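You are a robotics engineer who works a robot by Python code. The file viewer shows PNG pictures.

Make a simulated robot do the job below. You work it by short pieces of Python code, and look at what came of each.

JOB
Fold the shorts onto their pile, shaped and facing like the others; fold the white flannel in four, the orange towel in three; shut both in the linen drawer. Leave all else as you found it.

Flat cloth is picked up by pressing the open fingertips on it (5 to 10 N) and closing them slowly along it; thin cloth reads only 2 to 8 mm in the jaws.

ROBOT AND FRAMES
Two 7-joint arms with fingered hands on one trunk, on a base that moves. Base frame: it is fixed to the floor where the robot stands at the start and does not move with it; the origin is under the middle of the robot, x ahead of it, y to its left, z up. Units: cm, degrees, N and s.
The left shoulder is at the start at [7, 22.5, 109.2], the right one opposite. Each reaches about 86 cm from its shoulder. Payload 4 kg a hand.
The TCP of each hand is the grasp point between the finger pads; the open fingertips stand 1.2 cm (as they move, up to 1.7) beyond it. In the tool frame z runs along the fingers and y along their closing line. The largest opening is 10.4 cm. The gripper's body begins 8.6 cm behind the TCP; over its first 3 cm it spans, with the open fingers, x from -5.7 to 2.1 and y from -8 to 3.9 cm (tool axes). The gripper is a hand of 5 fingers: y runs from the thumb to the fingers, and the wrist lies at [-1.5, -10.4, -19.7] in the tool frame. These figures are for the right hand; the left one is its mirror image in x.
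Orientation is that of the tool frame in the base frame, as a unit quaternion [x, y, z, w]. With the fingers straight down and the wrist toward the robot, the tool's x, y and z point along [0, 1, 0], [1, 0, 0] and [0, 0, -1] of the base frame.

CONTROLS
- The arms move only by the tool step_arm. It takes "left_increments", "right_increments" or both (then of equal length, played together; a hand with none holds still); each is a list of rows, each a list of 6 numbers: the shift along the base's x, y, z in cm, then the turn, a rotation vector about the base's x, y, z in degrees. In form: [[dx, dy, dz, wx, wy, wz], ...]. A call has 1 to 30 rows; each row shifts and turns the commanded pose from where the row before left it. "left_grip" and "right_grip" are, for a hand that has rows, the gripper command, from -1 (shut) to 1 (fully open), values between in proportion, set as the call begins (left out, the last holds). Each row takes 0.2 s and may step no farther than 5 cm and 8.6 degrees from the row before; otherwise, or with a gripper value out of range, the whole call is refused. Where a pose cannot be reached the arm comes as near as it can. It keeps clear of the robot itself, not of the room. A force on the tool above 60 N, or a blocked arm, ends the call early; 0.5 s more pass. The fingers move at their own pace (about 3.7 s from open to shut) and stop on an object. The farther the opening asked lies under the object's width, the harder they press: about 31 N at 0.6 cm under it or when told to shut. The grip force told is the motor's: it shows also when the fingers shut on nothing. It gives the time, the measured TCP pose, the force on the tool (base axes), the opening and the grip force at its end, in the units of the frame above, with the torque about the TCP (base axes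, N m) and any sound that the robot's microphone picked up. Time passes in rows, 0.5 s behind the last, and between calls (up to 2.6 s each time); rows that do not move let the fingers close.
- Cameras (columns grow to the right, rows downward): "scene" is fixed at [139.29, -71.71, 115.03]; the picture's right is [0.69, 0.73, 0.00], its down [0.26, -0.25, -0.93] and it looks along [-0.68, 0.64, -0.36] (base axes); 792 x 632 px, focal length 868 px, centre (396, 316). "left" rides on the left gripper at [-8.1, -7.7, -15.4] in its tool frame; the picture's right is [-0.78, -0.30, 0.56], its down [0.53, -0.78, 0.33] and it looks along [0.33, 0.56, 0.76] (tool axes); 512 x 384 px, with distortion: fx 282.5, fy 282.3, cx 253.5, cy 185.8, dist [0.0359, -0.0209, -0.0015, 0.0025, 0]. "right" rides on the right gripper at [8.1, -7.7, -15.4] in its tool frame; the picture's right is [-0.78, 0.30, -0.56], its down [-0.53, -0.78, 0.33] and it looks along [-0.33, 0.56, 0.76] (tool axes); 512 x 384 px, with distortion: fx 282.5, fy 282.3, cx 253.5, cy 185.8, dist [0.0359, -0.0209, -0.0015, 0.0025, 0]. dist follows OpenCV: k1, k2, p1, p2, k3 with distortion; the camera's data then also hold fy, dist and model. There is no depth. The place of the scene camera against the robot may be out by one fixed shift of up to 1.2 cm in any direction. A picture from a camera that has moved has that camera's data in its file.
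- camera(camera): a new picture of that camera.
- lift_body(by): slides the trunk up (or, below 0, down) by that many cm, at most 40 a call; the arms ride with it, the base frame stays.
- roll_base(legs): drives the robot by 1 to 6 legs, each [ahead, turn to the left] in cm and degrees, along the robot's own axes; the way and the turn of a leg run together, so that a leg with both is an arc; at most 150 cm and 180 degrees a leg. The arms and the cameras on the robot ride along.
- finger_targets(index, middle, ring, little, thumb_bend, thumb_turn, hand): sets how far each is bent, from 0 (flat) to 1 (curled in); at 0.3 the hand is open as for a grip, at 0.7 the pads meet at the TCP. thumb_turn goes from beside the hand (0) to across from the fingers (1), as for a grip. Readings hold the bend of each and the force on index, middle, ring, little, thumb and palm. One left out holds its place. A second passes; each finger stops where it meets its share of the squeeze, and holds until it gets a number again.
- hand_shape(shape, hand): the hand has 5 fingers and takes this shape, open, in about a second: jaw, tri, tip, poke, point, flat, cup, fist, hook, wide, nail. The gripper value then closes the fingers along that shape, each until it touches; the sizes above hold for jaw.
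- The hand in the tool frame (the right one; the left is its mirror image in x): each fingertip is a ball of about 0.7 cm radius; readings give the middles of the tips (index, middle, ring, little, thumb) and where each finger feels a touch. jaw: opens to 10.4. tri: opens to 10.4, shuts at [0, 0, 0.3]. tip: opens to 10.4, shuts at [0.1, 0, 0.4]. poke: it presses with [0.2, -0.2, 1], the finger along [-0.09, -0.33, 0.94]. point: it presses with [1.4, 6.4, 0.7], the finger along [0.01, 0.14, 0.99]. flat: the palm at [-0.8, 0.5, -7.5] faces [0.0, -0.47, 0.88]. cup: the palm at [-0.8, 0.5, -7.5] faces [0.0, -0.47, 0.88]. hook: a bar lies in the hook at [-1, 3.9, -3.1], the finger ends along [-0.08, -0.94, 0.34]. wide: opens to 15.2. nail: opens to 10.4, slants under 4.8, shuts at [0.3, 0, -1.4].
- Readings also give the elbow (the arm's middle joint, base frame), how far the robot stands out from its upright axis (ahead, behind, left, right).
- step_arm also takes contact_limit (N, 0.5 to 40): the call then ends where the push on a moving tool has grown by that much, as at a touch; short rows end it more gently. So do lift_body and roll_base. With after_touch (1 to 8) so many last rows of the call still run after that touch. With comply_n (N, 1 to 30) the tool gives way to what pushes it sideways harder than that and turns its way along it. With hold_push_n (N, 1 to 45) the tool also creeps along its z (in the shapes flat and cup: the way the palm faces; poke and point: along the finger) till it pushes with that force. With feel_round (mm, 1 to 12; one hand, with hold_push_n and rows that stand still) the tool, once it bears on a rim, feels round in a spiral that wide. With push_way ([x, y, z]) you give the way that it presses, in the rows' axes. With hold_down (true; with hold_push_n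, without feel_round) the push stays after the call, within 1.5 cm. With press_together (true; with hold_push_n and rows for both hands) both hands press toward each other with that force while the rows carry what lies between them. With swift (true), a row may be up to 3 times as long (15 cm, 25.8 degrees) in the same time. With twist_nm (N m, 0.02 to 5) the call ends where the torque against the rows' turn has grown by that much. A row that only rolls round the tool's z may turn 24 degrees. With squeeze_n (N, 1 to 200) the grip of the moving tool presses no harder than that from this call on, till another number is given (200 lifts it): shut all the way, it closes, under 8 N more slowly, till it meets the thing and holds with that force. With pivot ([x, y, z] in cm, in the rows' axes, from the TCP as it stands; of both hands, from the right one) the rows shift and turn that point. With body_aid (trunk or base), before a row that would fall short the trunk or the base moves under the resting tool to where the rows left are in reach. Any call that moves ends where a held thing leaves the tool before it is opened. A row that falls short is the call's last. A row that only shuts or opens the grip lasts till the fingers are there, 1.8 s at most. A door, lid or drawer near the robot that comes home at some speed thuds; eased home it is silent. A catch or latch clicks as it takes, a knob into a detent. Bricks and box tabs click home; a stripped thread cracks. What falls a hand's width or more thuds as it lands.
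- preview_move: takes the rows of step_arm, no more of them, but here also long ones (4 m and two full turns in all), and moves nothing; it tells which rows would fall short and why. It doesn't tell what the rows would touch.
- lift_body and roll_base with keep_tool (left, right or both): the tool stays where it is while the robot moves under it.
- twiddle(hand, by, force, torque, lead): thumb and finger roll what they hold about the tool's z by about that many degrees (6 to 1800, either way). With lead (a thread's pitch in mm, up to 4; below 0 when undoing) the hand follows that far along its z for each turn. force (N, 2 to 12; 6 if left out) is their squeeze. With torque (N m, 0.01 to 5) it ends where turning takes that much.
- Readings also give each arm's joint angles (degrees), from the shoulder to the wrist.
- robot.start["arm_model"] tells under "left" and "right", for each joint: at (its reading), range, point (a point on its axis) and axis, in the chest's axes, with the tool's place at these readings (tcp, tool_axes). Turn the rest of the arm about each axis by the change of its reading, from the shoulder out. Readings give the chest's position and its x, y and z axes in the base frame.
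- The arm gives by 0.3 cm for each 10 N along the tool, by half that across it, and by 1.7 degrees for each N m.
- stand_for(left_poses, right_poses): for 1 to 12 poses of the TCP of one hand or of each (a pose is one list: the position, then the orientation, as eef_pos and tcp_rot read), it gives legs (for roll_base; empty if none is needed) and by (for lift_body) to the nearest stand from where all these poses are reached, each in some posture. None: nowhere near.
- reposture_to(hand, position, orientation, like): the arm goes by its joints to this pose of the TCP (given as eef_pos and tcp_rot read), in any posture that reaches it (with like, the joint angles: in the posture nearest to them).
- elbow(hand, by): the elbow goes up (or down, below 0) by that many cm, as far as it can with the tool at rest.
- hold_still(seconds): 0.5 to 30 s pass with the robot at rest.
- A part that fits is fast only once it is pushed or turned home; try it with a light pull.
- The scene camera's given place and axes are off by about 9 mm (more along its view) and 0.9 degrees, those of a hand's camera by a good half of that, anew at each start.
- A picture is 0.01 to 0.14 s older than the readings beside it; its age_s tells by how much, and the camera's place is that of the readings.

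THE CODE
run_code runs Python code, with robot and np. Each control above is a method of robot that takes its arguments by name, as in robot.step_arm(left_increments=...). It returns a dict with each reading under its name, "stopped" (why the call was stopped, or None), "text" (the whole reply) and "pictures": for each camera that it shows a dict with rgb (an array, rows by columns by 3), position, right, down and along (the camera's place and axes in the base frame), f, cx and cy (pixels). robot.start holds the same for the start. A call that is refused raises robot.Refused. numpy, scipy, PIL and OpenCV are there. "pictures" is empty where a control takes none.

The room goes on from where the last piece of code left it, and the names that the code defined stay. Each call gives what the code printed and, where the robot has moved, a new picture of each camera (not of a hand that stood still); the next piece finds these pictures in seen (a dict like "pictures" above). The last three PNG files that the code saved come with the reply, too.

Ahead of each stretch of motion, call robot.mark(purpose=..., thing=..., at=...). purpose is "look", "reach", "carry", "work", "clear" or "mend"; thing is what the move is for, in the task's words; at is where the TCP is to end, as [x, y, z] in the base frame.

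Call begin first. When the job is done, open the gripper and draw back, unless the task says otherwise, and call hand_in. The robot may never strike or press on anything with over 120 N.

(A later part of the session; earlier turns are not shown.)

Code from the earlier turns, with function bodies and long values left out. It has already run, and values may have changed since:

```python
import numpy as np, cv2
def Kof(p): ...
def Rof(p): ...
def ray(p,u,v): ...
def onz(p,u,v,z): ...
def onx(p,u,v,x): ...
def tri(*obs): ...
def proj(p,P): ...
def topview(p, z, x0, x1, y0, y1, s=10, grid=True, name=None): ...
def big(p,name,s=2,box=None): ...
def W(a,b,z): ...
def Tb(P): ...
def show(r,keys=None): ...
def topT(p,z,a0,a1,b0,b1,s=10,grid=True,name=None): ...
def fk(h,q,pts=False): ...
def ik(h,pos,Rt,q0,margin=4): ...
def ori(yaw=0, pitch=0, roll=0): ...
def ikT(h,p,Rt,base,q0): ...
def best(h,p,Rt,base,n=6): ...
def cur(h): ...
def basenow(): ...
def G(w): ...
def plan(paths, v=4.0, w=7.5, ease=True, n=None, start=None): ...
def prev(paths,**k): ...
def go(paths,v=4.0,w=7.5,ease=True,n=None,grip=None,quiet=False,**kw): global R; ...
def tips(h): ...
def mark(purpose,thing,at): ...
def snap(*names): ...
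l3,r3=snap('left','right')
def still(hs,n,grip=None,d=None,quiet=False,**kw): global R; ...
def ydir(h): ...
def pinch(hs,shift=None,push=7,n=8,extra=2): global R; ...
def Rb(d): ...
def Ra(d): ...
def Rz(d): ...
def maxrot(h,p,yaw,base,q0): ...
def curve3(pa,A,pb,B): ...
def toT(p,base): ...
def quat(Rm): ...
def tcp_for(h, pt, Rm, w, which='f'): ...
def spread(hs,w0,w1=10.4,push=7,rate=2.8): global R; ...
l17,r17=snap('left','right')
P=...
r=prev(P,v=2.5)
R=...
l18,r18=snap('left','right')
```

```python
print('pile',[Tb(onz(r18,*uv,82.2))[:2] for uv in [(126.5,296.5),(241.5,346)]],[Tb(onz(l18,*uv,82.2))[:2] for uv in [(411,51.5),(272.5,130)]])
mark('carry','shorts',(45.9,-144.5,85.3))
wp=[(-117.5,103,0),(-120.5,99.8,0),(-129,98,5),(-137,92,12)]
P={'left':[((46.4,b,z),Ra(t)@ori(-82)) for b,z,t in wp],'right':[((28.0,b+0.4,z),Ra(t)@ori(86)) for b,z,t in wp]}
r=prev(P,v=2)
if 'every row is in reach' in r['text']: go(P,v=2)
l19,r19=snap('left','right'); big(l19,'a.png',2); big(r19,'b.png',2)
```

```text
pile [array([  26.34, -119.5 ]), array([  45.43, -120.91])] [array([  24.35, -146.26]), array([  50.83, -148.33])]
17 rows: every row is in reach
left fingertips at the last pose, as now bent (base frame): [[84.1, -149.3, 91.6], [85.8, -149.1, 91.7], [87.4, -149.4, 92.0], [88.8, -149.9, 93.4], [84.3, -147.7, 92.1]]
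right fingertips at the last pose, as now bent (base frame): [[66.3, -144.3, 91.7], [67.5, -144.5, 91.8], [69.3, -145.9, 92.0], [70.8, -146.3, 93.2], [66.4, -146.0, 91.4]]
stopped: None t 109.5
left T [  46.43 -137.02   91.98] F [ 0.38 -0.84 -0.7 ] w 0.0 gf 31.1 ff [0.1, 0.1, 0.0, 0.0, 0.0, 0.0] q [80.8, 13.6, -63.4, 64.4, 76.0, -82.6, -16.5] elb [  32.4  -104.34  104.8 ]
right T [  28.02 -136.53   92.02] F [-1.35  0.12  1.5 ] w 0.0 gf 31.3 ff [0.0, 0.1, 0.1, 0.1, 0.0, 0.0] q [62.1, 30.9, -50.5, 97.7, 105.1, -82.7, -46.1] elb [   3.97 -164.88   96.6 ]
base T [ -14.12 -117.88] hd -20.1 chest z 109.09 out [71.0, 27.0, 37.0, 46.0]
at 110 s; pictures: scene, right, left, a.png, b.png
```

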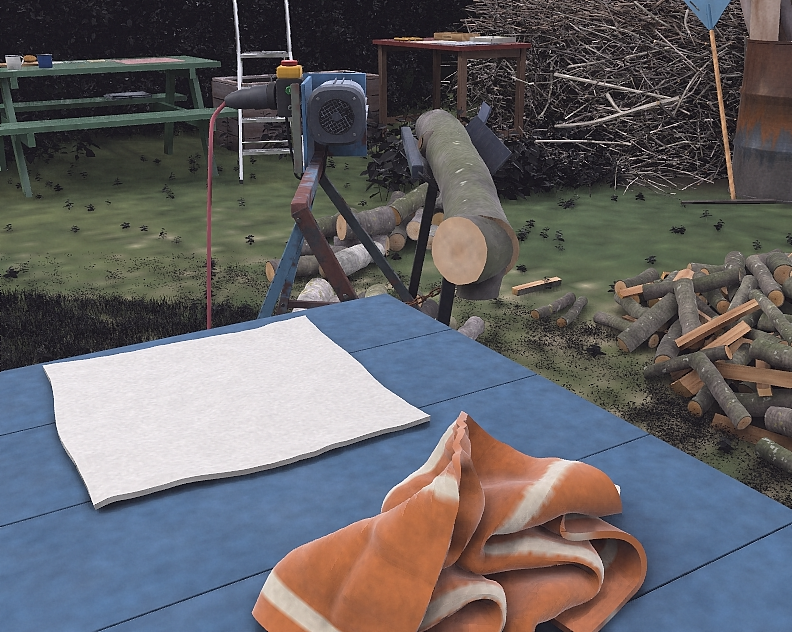

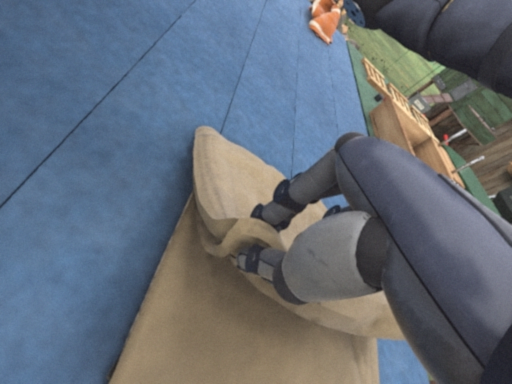

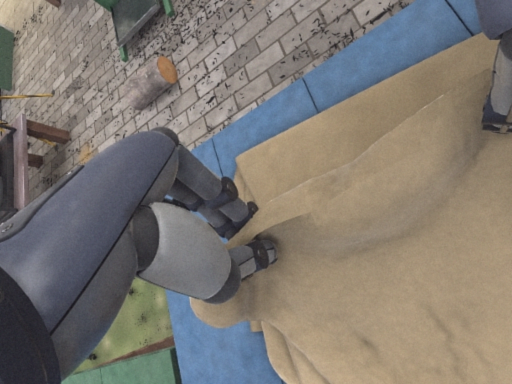

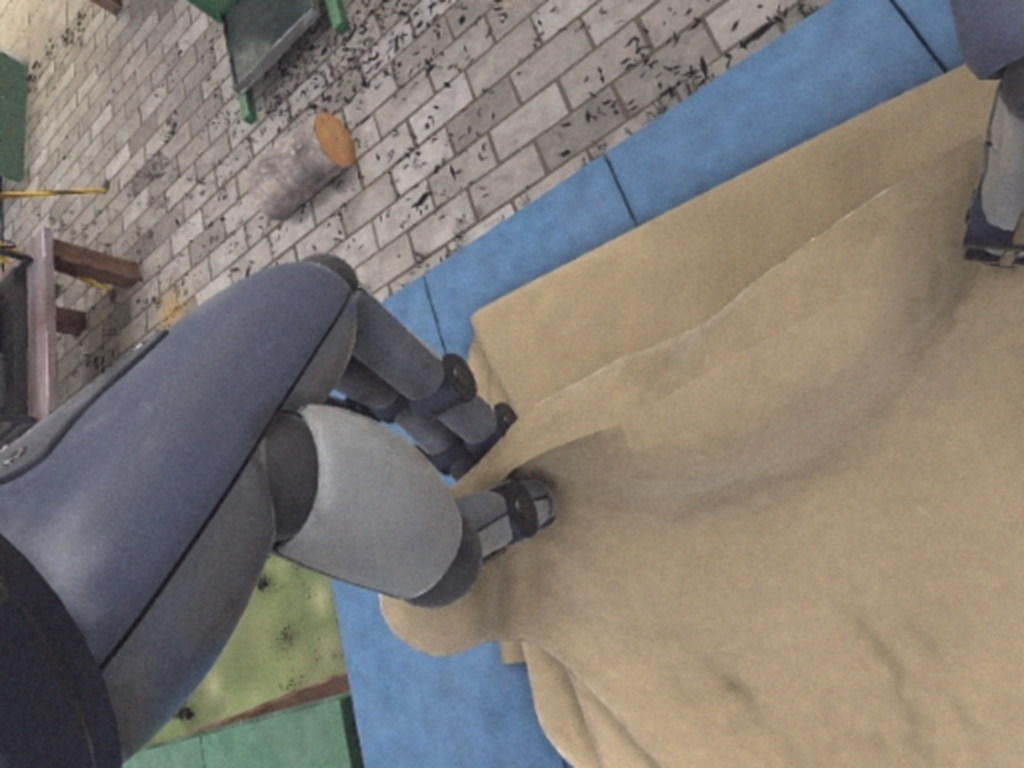

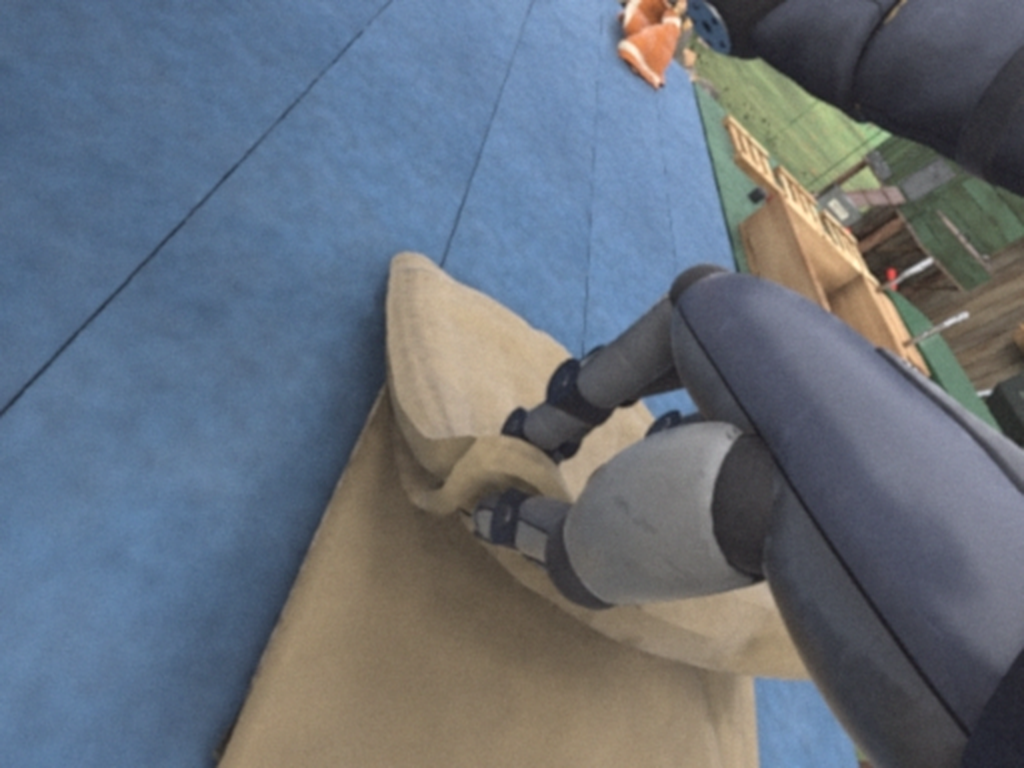

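```python
print([Tb(onz(r19,202,127,z))[:2] for z in (81,82,83)])
P={'left':[((46.2,-142,87.5),Ra(17)@ori(-82)),((46.0,-145.2,85.2),Ra(20)@ori(-82))],'right':[((27.8,-141,87.5),Ra(20)@ori(86)),((27.5,-144,85.2),Ra(25)@ori(86))]}
r=prev(P,v=1.6)
if 'every row is in reach' in r['text']: go(P,v=1.6)
l20,r20=snap('left','right'); topT(r20,83,12,62,-156,-106,15,name='a.png'); topT(l20,83,12,62,-156,-106,15,name='b.png')
```

```text
[array([  24.43, -115.61]), array([  24.23, -116.87]), array([  24.02, -118.13])]
9 rows: every row is in reach
left fingertips at the last pose, as now bent (base frame): [[82.0, -157.1, 84.7], [83.7, -157.0, 84.9], [85.2, -157.2, 85.3], [86.6, -158.0, 86.6], [82.1, -155.6, 85.5]]
right fingertips at the last pose, as now bent (base frame): [[64.3, -151.3, 85.0], [65.5, -151.6, 85.0], [67.3, -153.1, 85.0], [68.7, -153.7, 86.2], [64.3, -153.1, 84.3]]
stopped: None t 112.7
left T [  45.91 -145.05   85.28] F [ 0.09  1.04 -1.3 ] w 0.0 gf 31.3 ff [0.0, 0.1, 0.0, 0.0, 0.0, 0.1] q [85.3, -9.5, -77.6, 28.7, 81.2, -75.8, -25.9] elb [  27.71 -116.89  106.7 ]
right T [  27.48 -144.04   85.28] F [-1.09  1.3   2.6 ] w 0.0 gf 30.6 ff [0.0, 0.0, 0.1, 0.0, 0.1, 0.0] q [49.6, 37.8, -44.5, 86.3, 116.3, -84.1, -69.2] elb [  -1.84 -166.42   92.6 ]
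base T [ -14.12 -117.88] hd -20.1 chest z 108.94 out [74.0, 27.0, 31.0, 50.0]
at 113 s; pictures: scene, right, left, a.png, b.png
```

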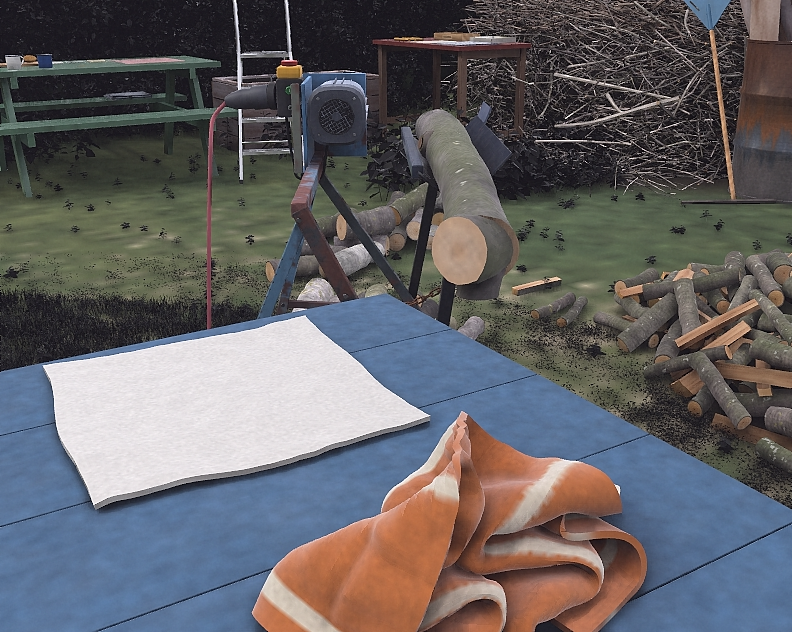

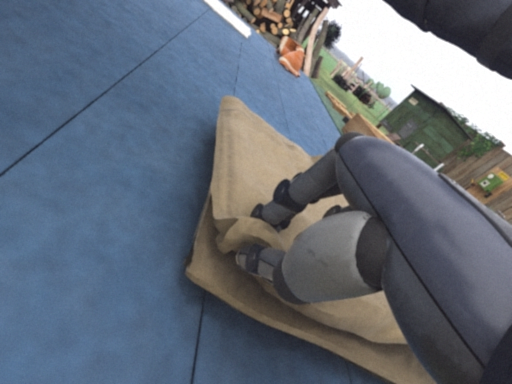

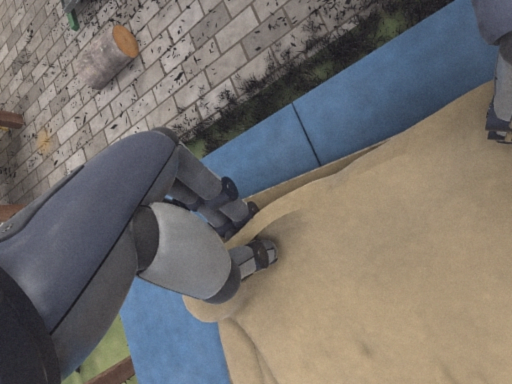

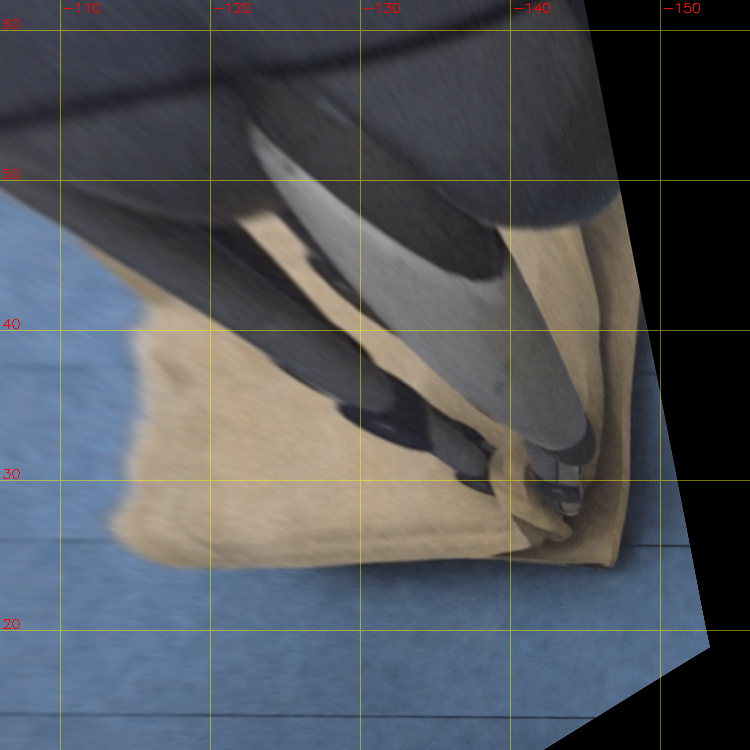

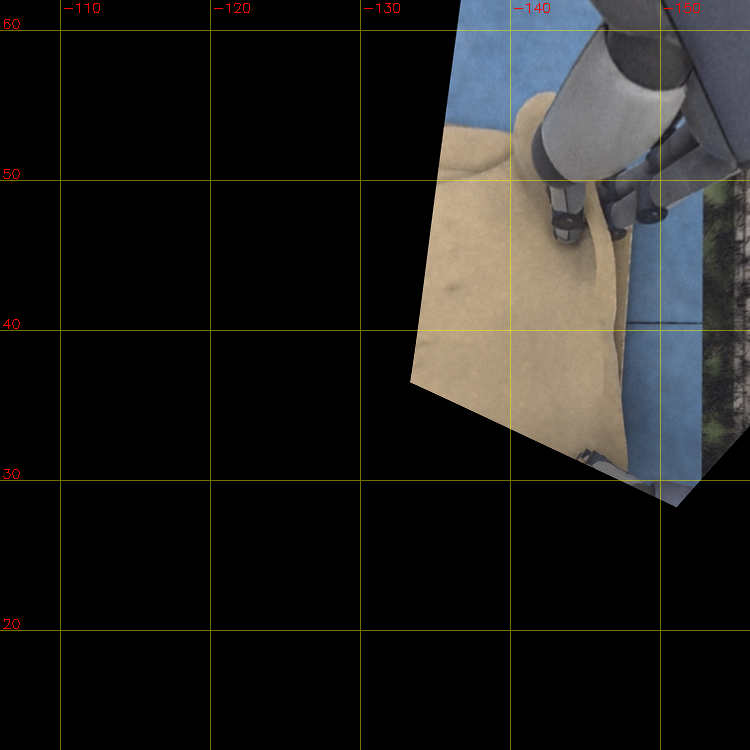

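```python
mark('clear','shorts',(42,-135,100))
P={'left':[((45.9,-147.2,86),Ra(12)@ori(-82))],'right':[((27.5,-146.2,86.2),Ra(22)@ori(86))]}
go(P,n=7,grip={'left':4.2,'right':4.2},quiet=True)
P={'left':[((45.9,-150,86.8),Ra(3)@ori(-80)),((45,-149,92),ori(-75)),((38,-128,101),ori(-55))],'right':[((27.5,-149.3,87),Ra(16)@ori(86)),((27,-150,92),Ra(8)@ori(80)),((20,-146,101),ori(50))]}
r=prev(P,v=3)
if 'every row is in reach' in r['text']: go(P,v=3)
l21,r21=snap('left','right'); topT(r21,84,12,62,-156,-106,15,name='a.png'); topT(l21,84,12,62,-156,-106,15,name='b.png')
```

```text
13 rows: every row is in reach
left fingertips at the last pose, as now bent (base frame): [[78.9, -141.5, 100.6], [80.4, -140.9, 100.6], [81.9, -140.2, 100.9], [83.5, -139.8, 102.2], [77.2, -136.1, 100.7]]
right fingertips at the last pose, as now bent (base frame): [[58.9, -150.3, 100.6], [59.9, -151.7, 100.6], [61.0, -152.9, 101.0], [62.0, -154.1, 102.2], [54.8, -154.3, 100.7]]
stopped: None t 117.6
left T [  37.98 -128.01  101.07] F [-0.76 -0.26 -0.1 ] w 4.27 gf 0.1 ff [0.0, 0.0, 0.0, 0.0, 0.0, 0.0] q [97.1, 41.5, -77.3, 109.5, 79.9, -73.9, 35.9] elb [ 31.31 -88.63 112.6 ]
right T [  20.06 -145.97  101.03] F [-0.07 -0.63  0.8 ] w 4.18 gf 0.0 ff [0.0, 0.0, 0.0, 0.0, 0.1, 0.0] q [72.2, 53.5, -44.1, 121.5, 100.0, -84.9, -3.9] elb [  -5.3  -172.27  104.  ]
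base T [ -14.12 -117.88] hd -20.1 chest z 108.95 out [60.0, 27.0, 50.0, 56.0]
at 118 s; pictures: scene, right, left, a.png, b.png
```

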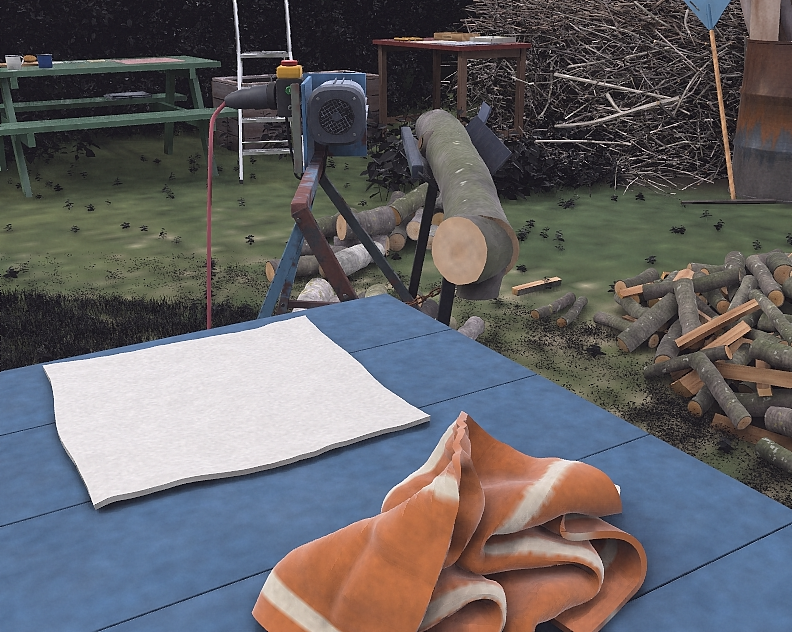

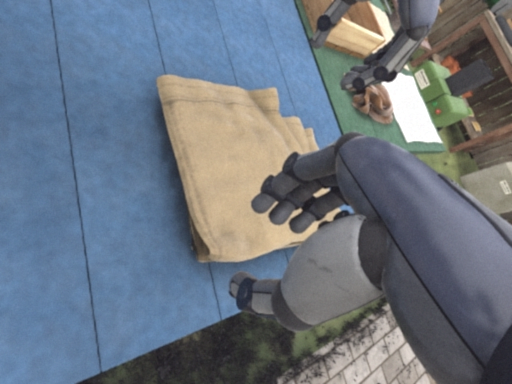

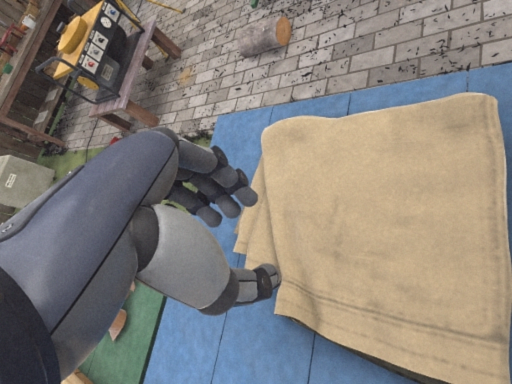

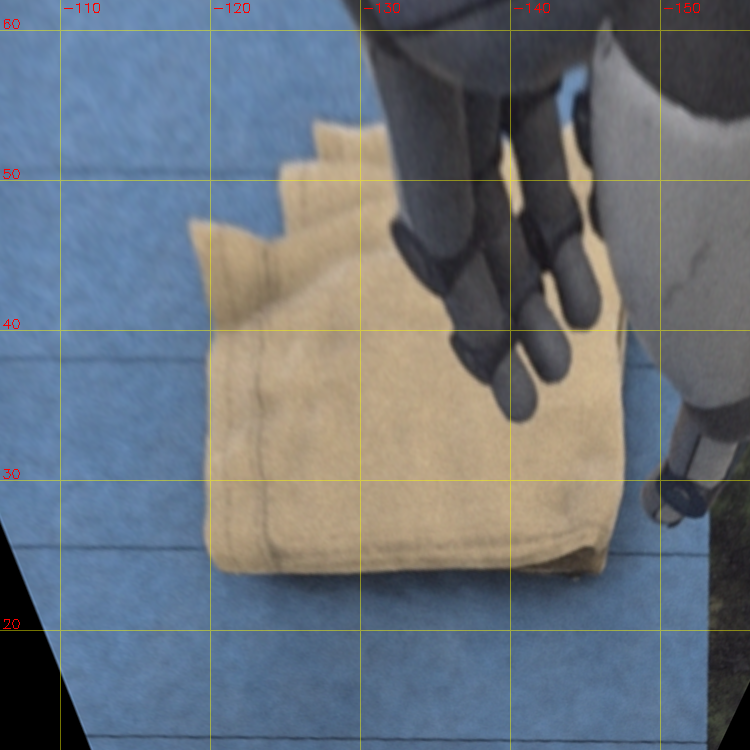

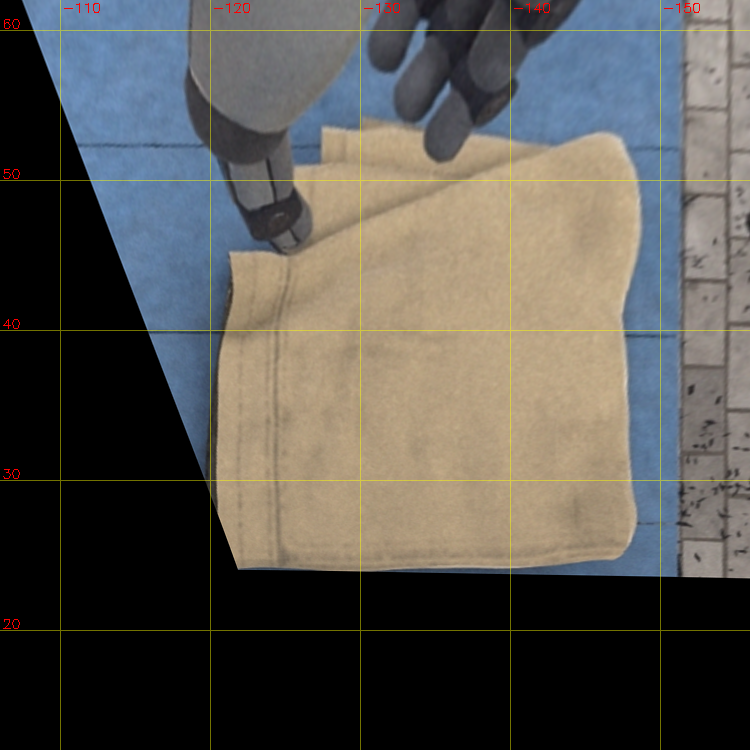

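```python
big(r21,'a.png',5,(140,60,350,280)); big(l21,'b.png',3.5,(220,80,512,384))
for n,a,b in [('waist far',(276.5,88),(274,313)),('fold near',(208,256),(494,97)),('band near',(160,101),(511,352))]:
    x,e=tri((r21,*a),(l21,*b)); print(n,Tb(x),e)
```

```text
waist far [  43.13 -121.88   87.63] [0.01, 0.01]
fold near [  24.78 -146.09   85.51] [0.33, 0.33]
band near [  23.94 -124.03   83.57] [0.04, 0.04]
at 118 s; pictures: a.png, b.png
```

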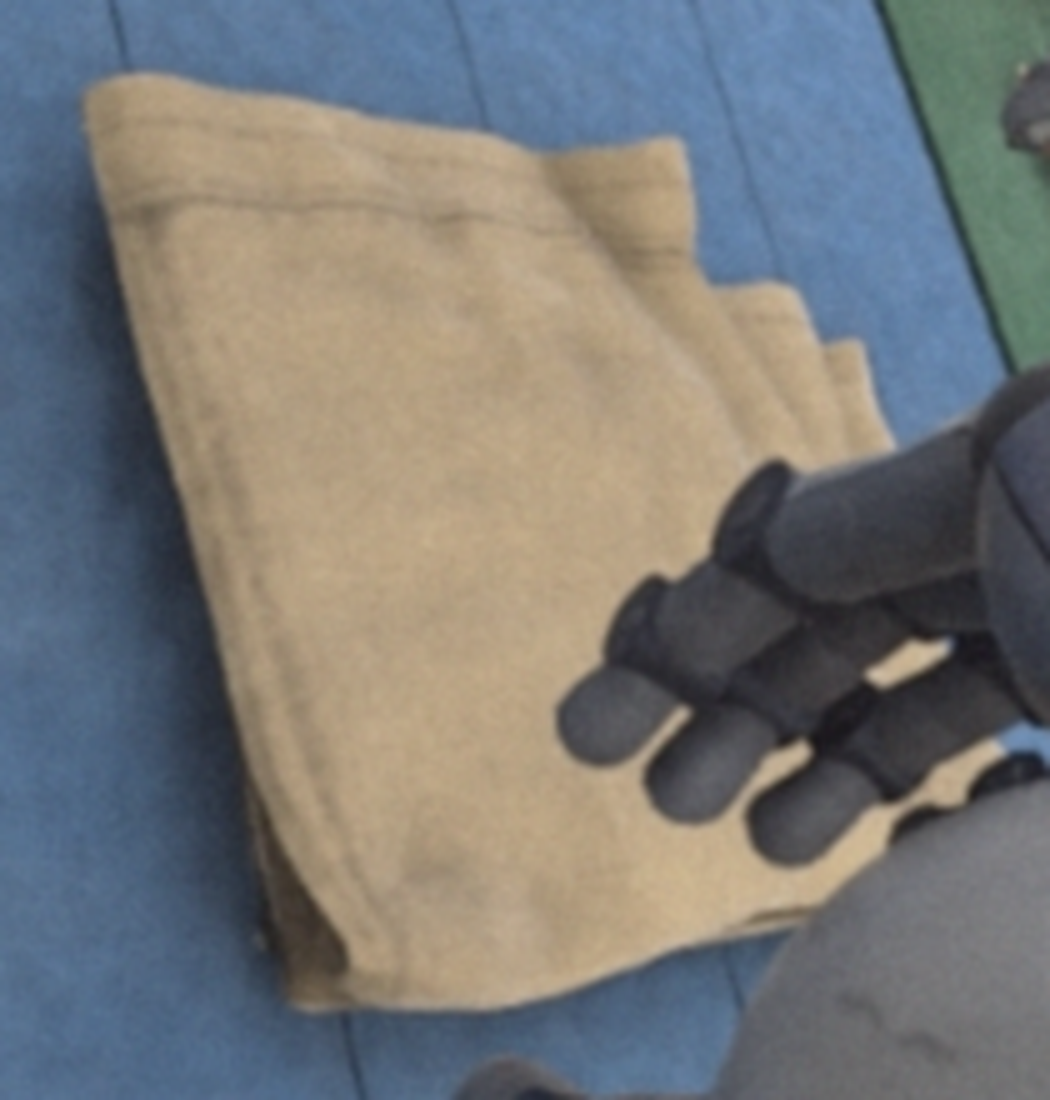

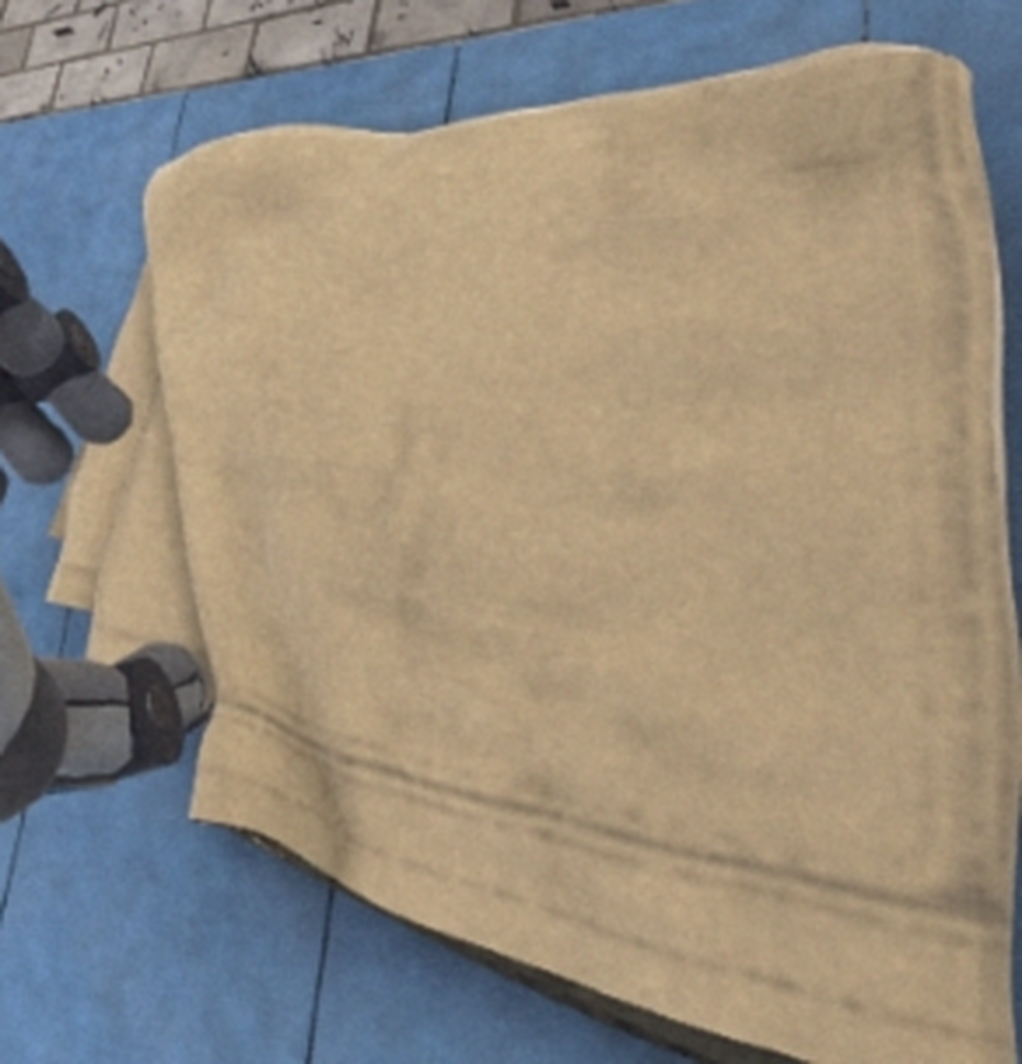

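```python
oP=ori(-5,-14)
p1=tcp_for('left',(41.3,-124.8,88.5),oP,4.2); p2=tcp_for('left',(43.0,-124.3,85.2),oP,4.2); p3=tcp_for('left',(44.0,-124.2,83.3),oP,4.2)
mark('work','shorts',p3)
P={'left':[(p1,oP),(p2,oP),(p3,oP)]}
r=prev(P,v=2.5)
if 'every row is in reach' in r['text']:
    go(P,v=2.5); still(['left'],6,hold_push_n=5,push_way=[0,0,-1]); print(tips('left'))
    rr,=snap('right'); big(rr,'a.png',4,(140,0,400,280))
    mark('clear','shorts',(34,-118,100))
    go({'left':[(cur('left')[0]+[0,0,5],None),((34,-118,100),ori(-30))]},v=3.5)
l22,r22=snap('left','right'); big(r22,'b.png',5,(140,60,350,280)); big(l22,'c.png',2)
```

```text
11 rows: every row is in reach
left fingertips at the last pose, as now bent (base frame): [[84.7, -137.1, 83.9], [85.2, -135.5, 83.9], [85.8, -134.0, 84.2], [86.7, -132.6, 85.4], [79.6, -134.9, 85.4]]
stopped: None t 120.2
left T [  41.37 -124.25   85.02] F [-0.45 -1.73  1.7 ] w 4.25 gf 0.1 ff [0.0, 0.0, 0.0, 0.0, 0.0, 0.0] q [87.8, 36.5, -91.1, 102.8, 65.0, -85.0, 82.8] elb [ 32.33 -91.48 107.8 ]
right T [  20.07 -145.98  101.03] F [-0.43 -0.4   1.  ] w 4.18 gf 0.1 ff [0.0, 0.1, 0.1, 0.0, 0.0, 0.0] q [72.3, 53.5, -44.1, 121.3, 100.1, -85.0, -4.0] elb [  -5.3  -172.27  104.  ]
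base T [ -14.12 -117.88] hd -20.1 chest z 108.92 out [61.0, 27.0, 47.0, 56.0]
stopped: None t 121.8
left T [  41.31 -124.3    84.53] F [-0.2  -0.96  2.1 ] w 4.2 gf 0.1 ff [0.0, 0.2, 0.0, 0.0, 0.0, 0.0] q [87.3, 36.5, -91.3, 102.9, 64.4, -84.6, 83.1] elb [ 32.35 -91.58 107.6 ]
right T [  20.05 -145.98  101.02] F [-0.47 -0.2   1.1 ] w 4.18 gf 0.1 ff [0.0, 0.1, 0.0, 0.1, 0.0, 0.1] q [72.2, 53.5, -44.1, 121.3, 100.1, -85.0, -4.0] elb [  -5.3  -172.27  104.  ]
base T [ -14.12 -117.88] hd -20.1 chest z 108.91 out [61.0, 27.0, 47.0, 56.0]
[[  43.88 -125.11   83.51]
 [  44.05 -123.47   83.41]
 [  44.23 -121.87   83.75]
 [  44.91 -120.27   84.9 ]
 [  38.38 -124.01   84.91]]
stopped: None t 123.7
left T [  34.   -117.94  100.  ] F [ 1.46 -1.12 -1.7 ] w 4.25 gf 0.1 ff [0.0, 0.0, 0.1, 0.0, 0.0, 0.1] q [101.2, 56.0, -79.2, 130.9, 73.9, -85.3, 65.5] elb [ 27.53 -80.94 113.2 ]
right T [  20.02 -145.92  101.  ] F [-0.29 -0.06  1.5 ] w 4.18 gf 0.0 ff [0.0, 0.1, 0.0, 0.1, 0.1, 0.0] q [72.2, 53.5, -44.1, 121.5, 100.1, -85.0, -3.9] elb [  -5.3  -172.27  103.9 ]
base T [ -14.12 -117.88] hd -20.1 chest z 108.9 out [52.0, 27.0, 56.0, 56.0]
at 124 s; pictures: scene, left, a.png, b.png, c.png
```

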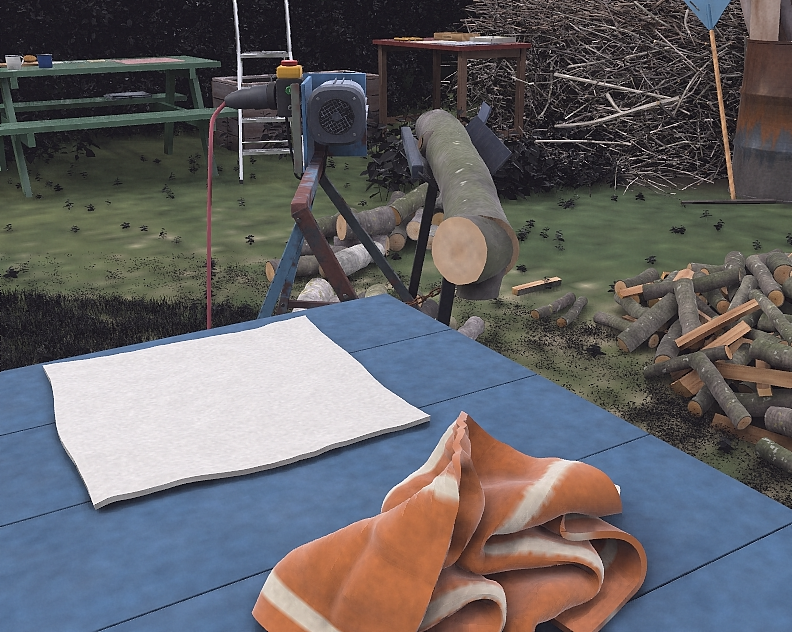

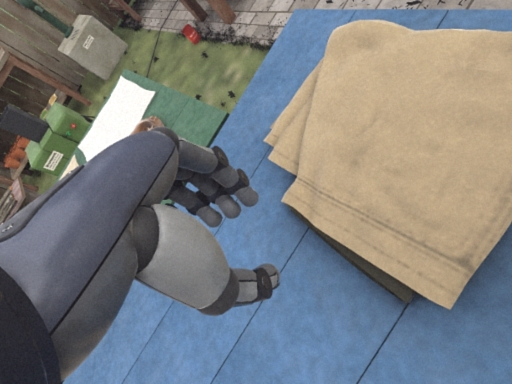

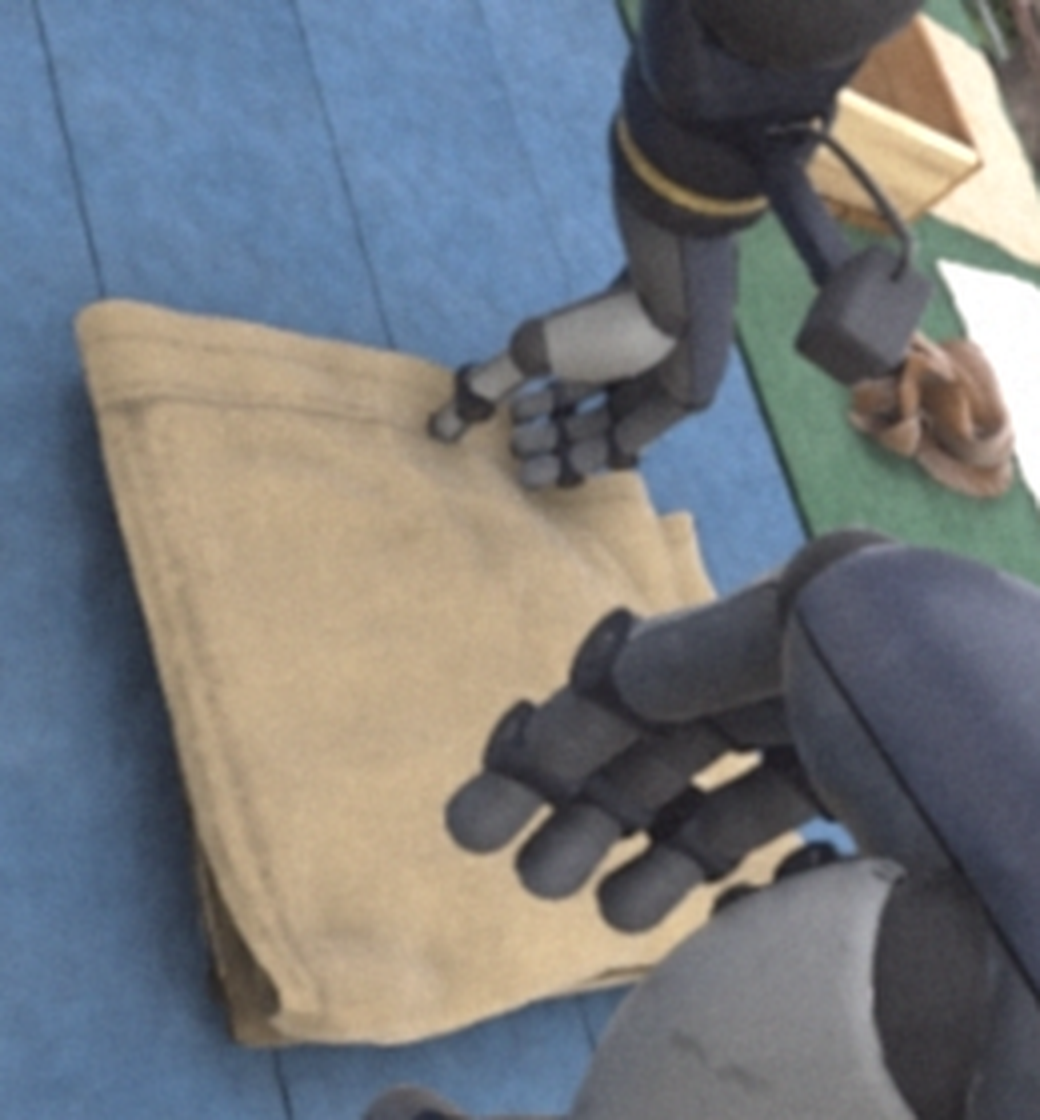

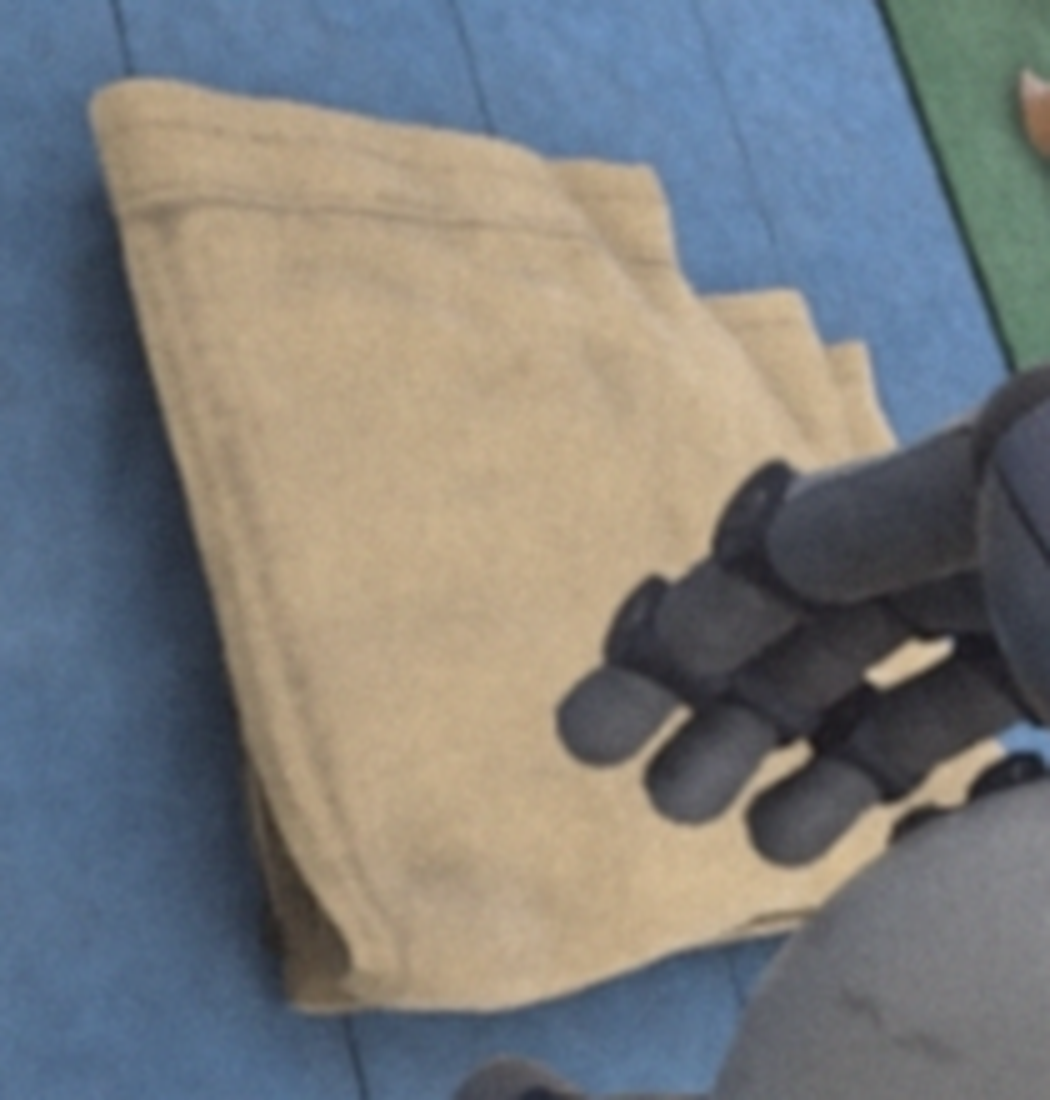

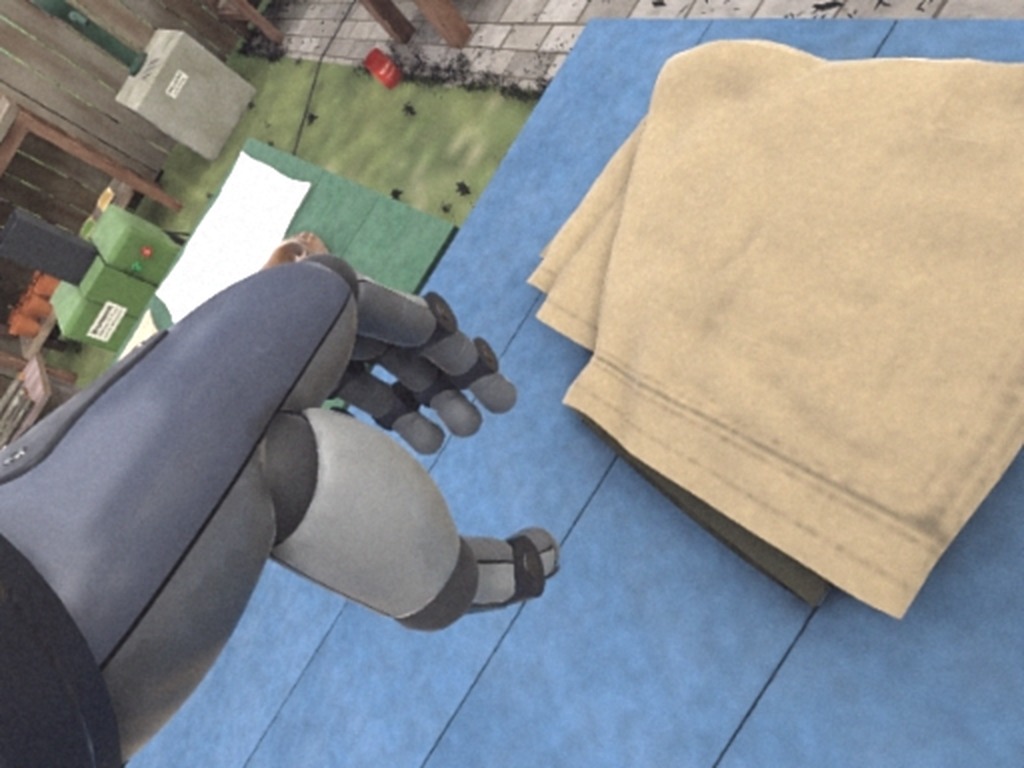

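```python
x,e=tri((r22,270,93.4),(l22,282,201)); print('waist far',Tb(x),e)
mark('reach','white flannel',(14,-14,100))
R=robot.roll_base(legs=[[0,-58],[-91,0],[0,78]]); show(R)
l23,r23,s23=snap('left','right','scene'); topT(l23,80.6,-6,66,-56,6,13,name='a.png'); topT(r23,80.6,-6,66,-56,6,13,name='b.png'); topT(s23,80.6,-6,66,-56,6,13,name='c.png')
```

```text
waist far [  44.07 -120.92   84.94] [0.0, 0.0]
stopped: None t 135.0
left T [ 12.53 -11.59  99.91] F [0.92 0.5  0.  ] w 4.25 gf 0.0 ff [0.1, 0.0, 0.0, 0.0, 0.1, 0.1] q [101.1, 55.8, -79.1, 130.6, 74.1, -85.7, 65.4] elb [ -6.52  20.59 113.2 ]
right T [  9.43 -42.72 100.98] F [-0.31  0.04  0.8 ] w 4.18 gf 0.1 ff [0.1, 0.0, 0.1, 0.0, 0.0, 0.1] q [72.3, 53.4, -44.2, 121.3, 100.1, -85.3, -3.6] elb [ -4.75 -76.25 104.  ]
base T [-32.77 -28.59] hd 0.6999999999999993 chest z 108.9 out [52.0, 27.0, 55.0, 56.0]
at 135 s; pictures: scene, right, left, a.png, b.png, c.png
```

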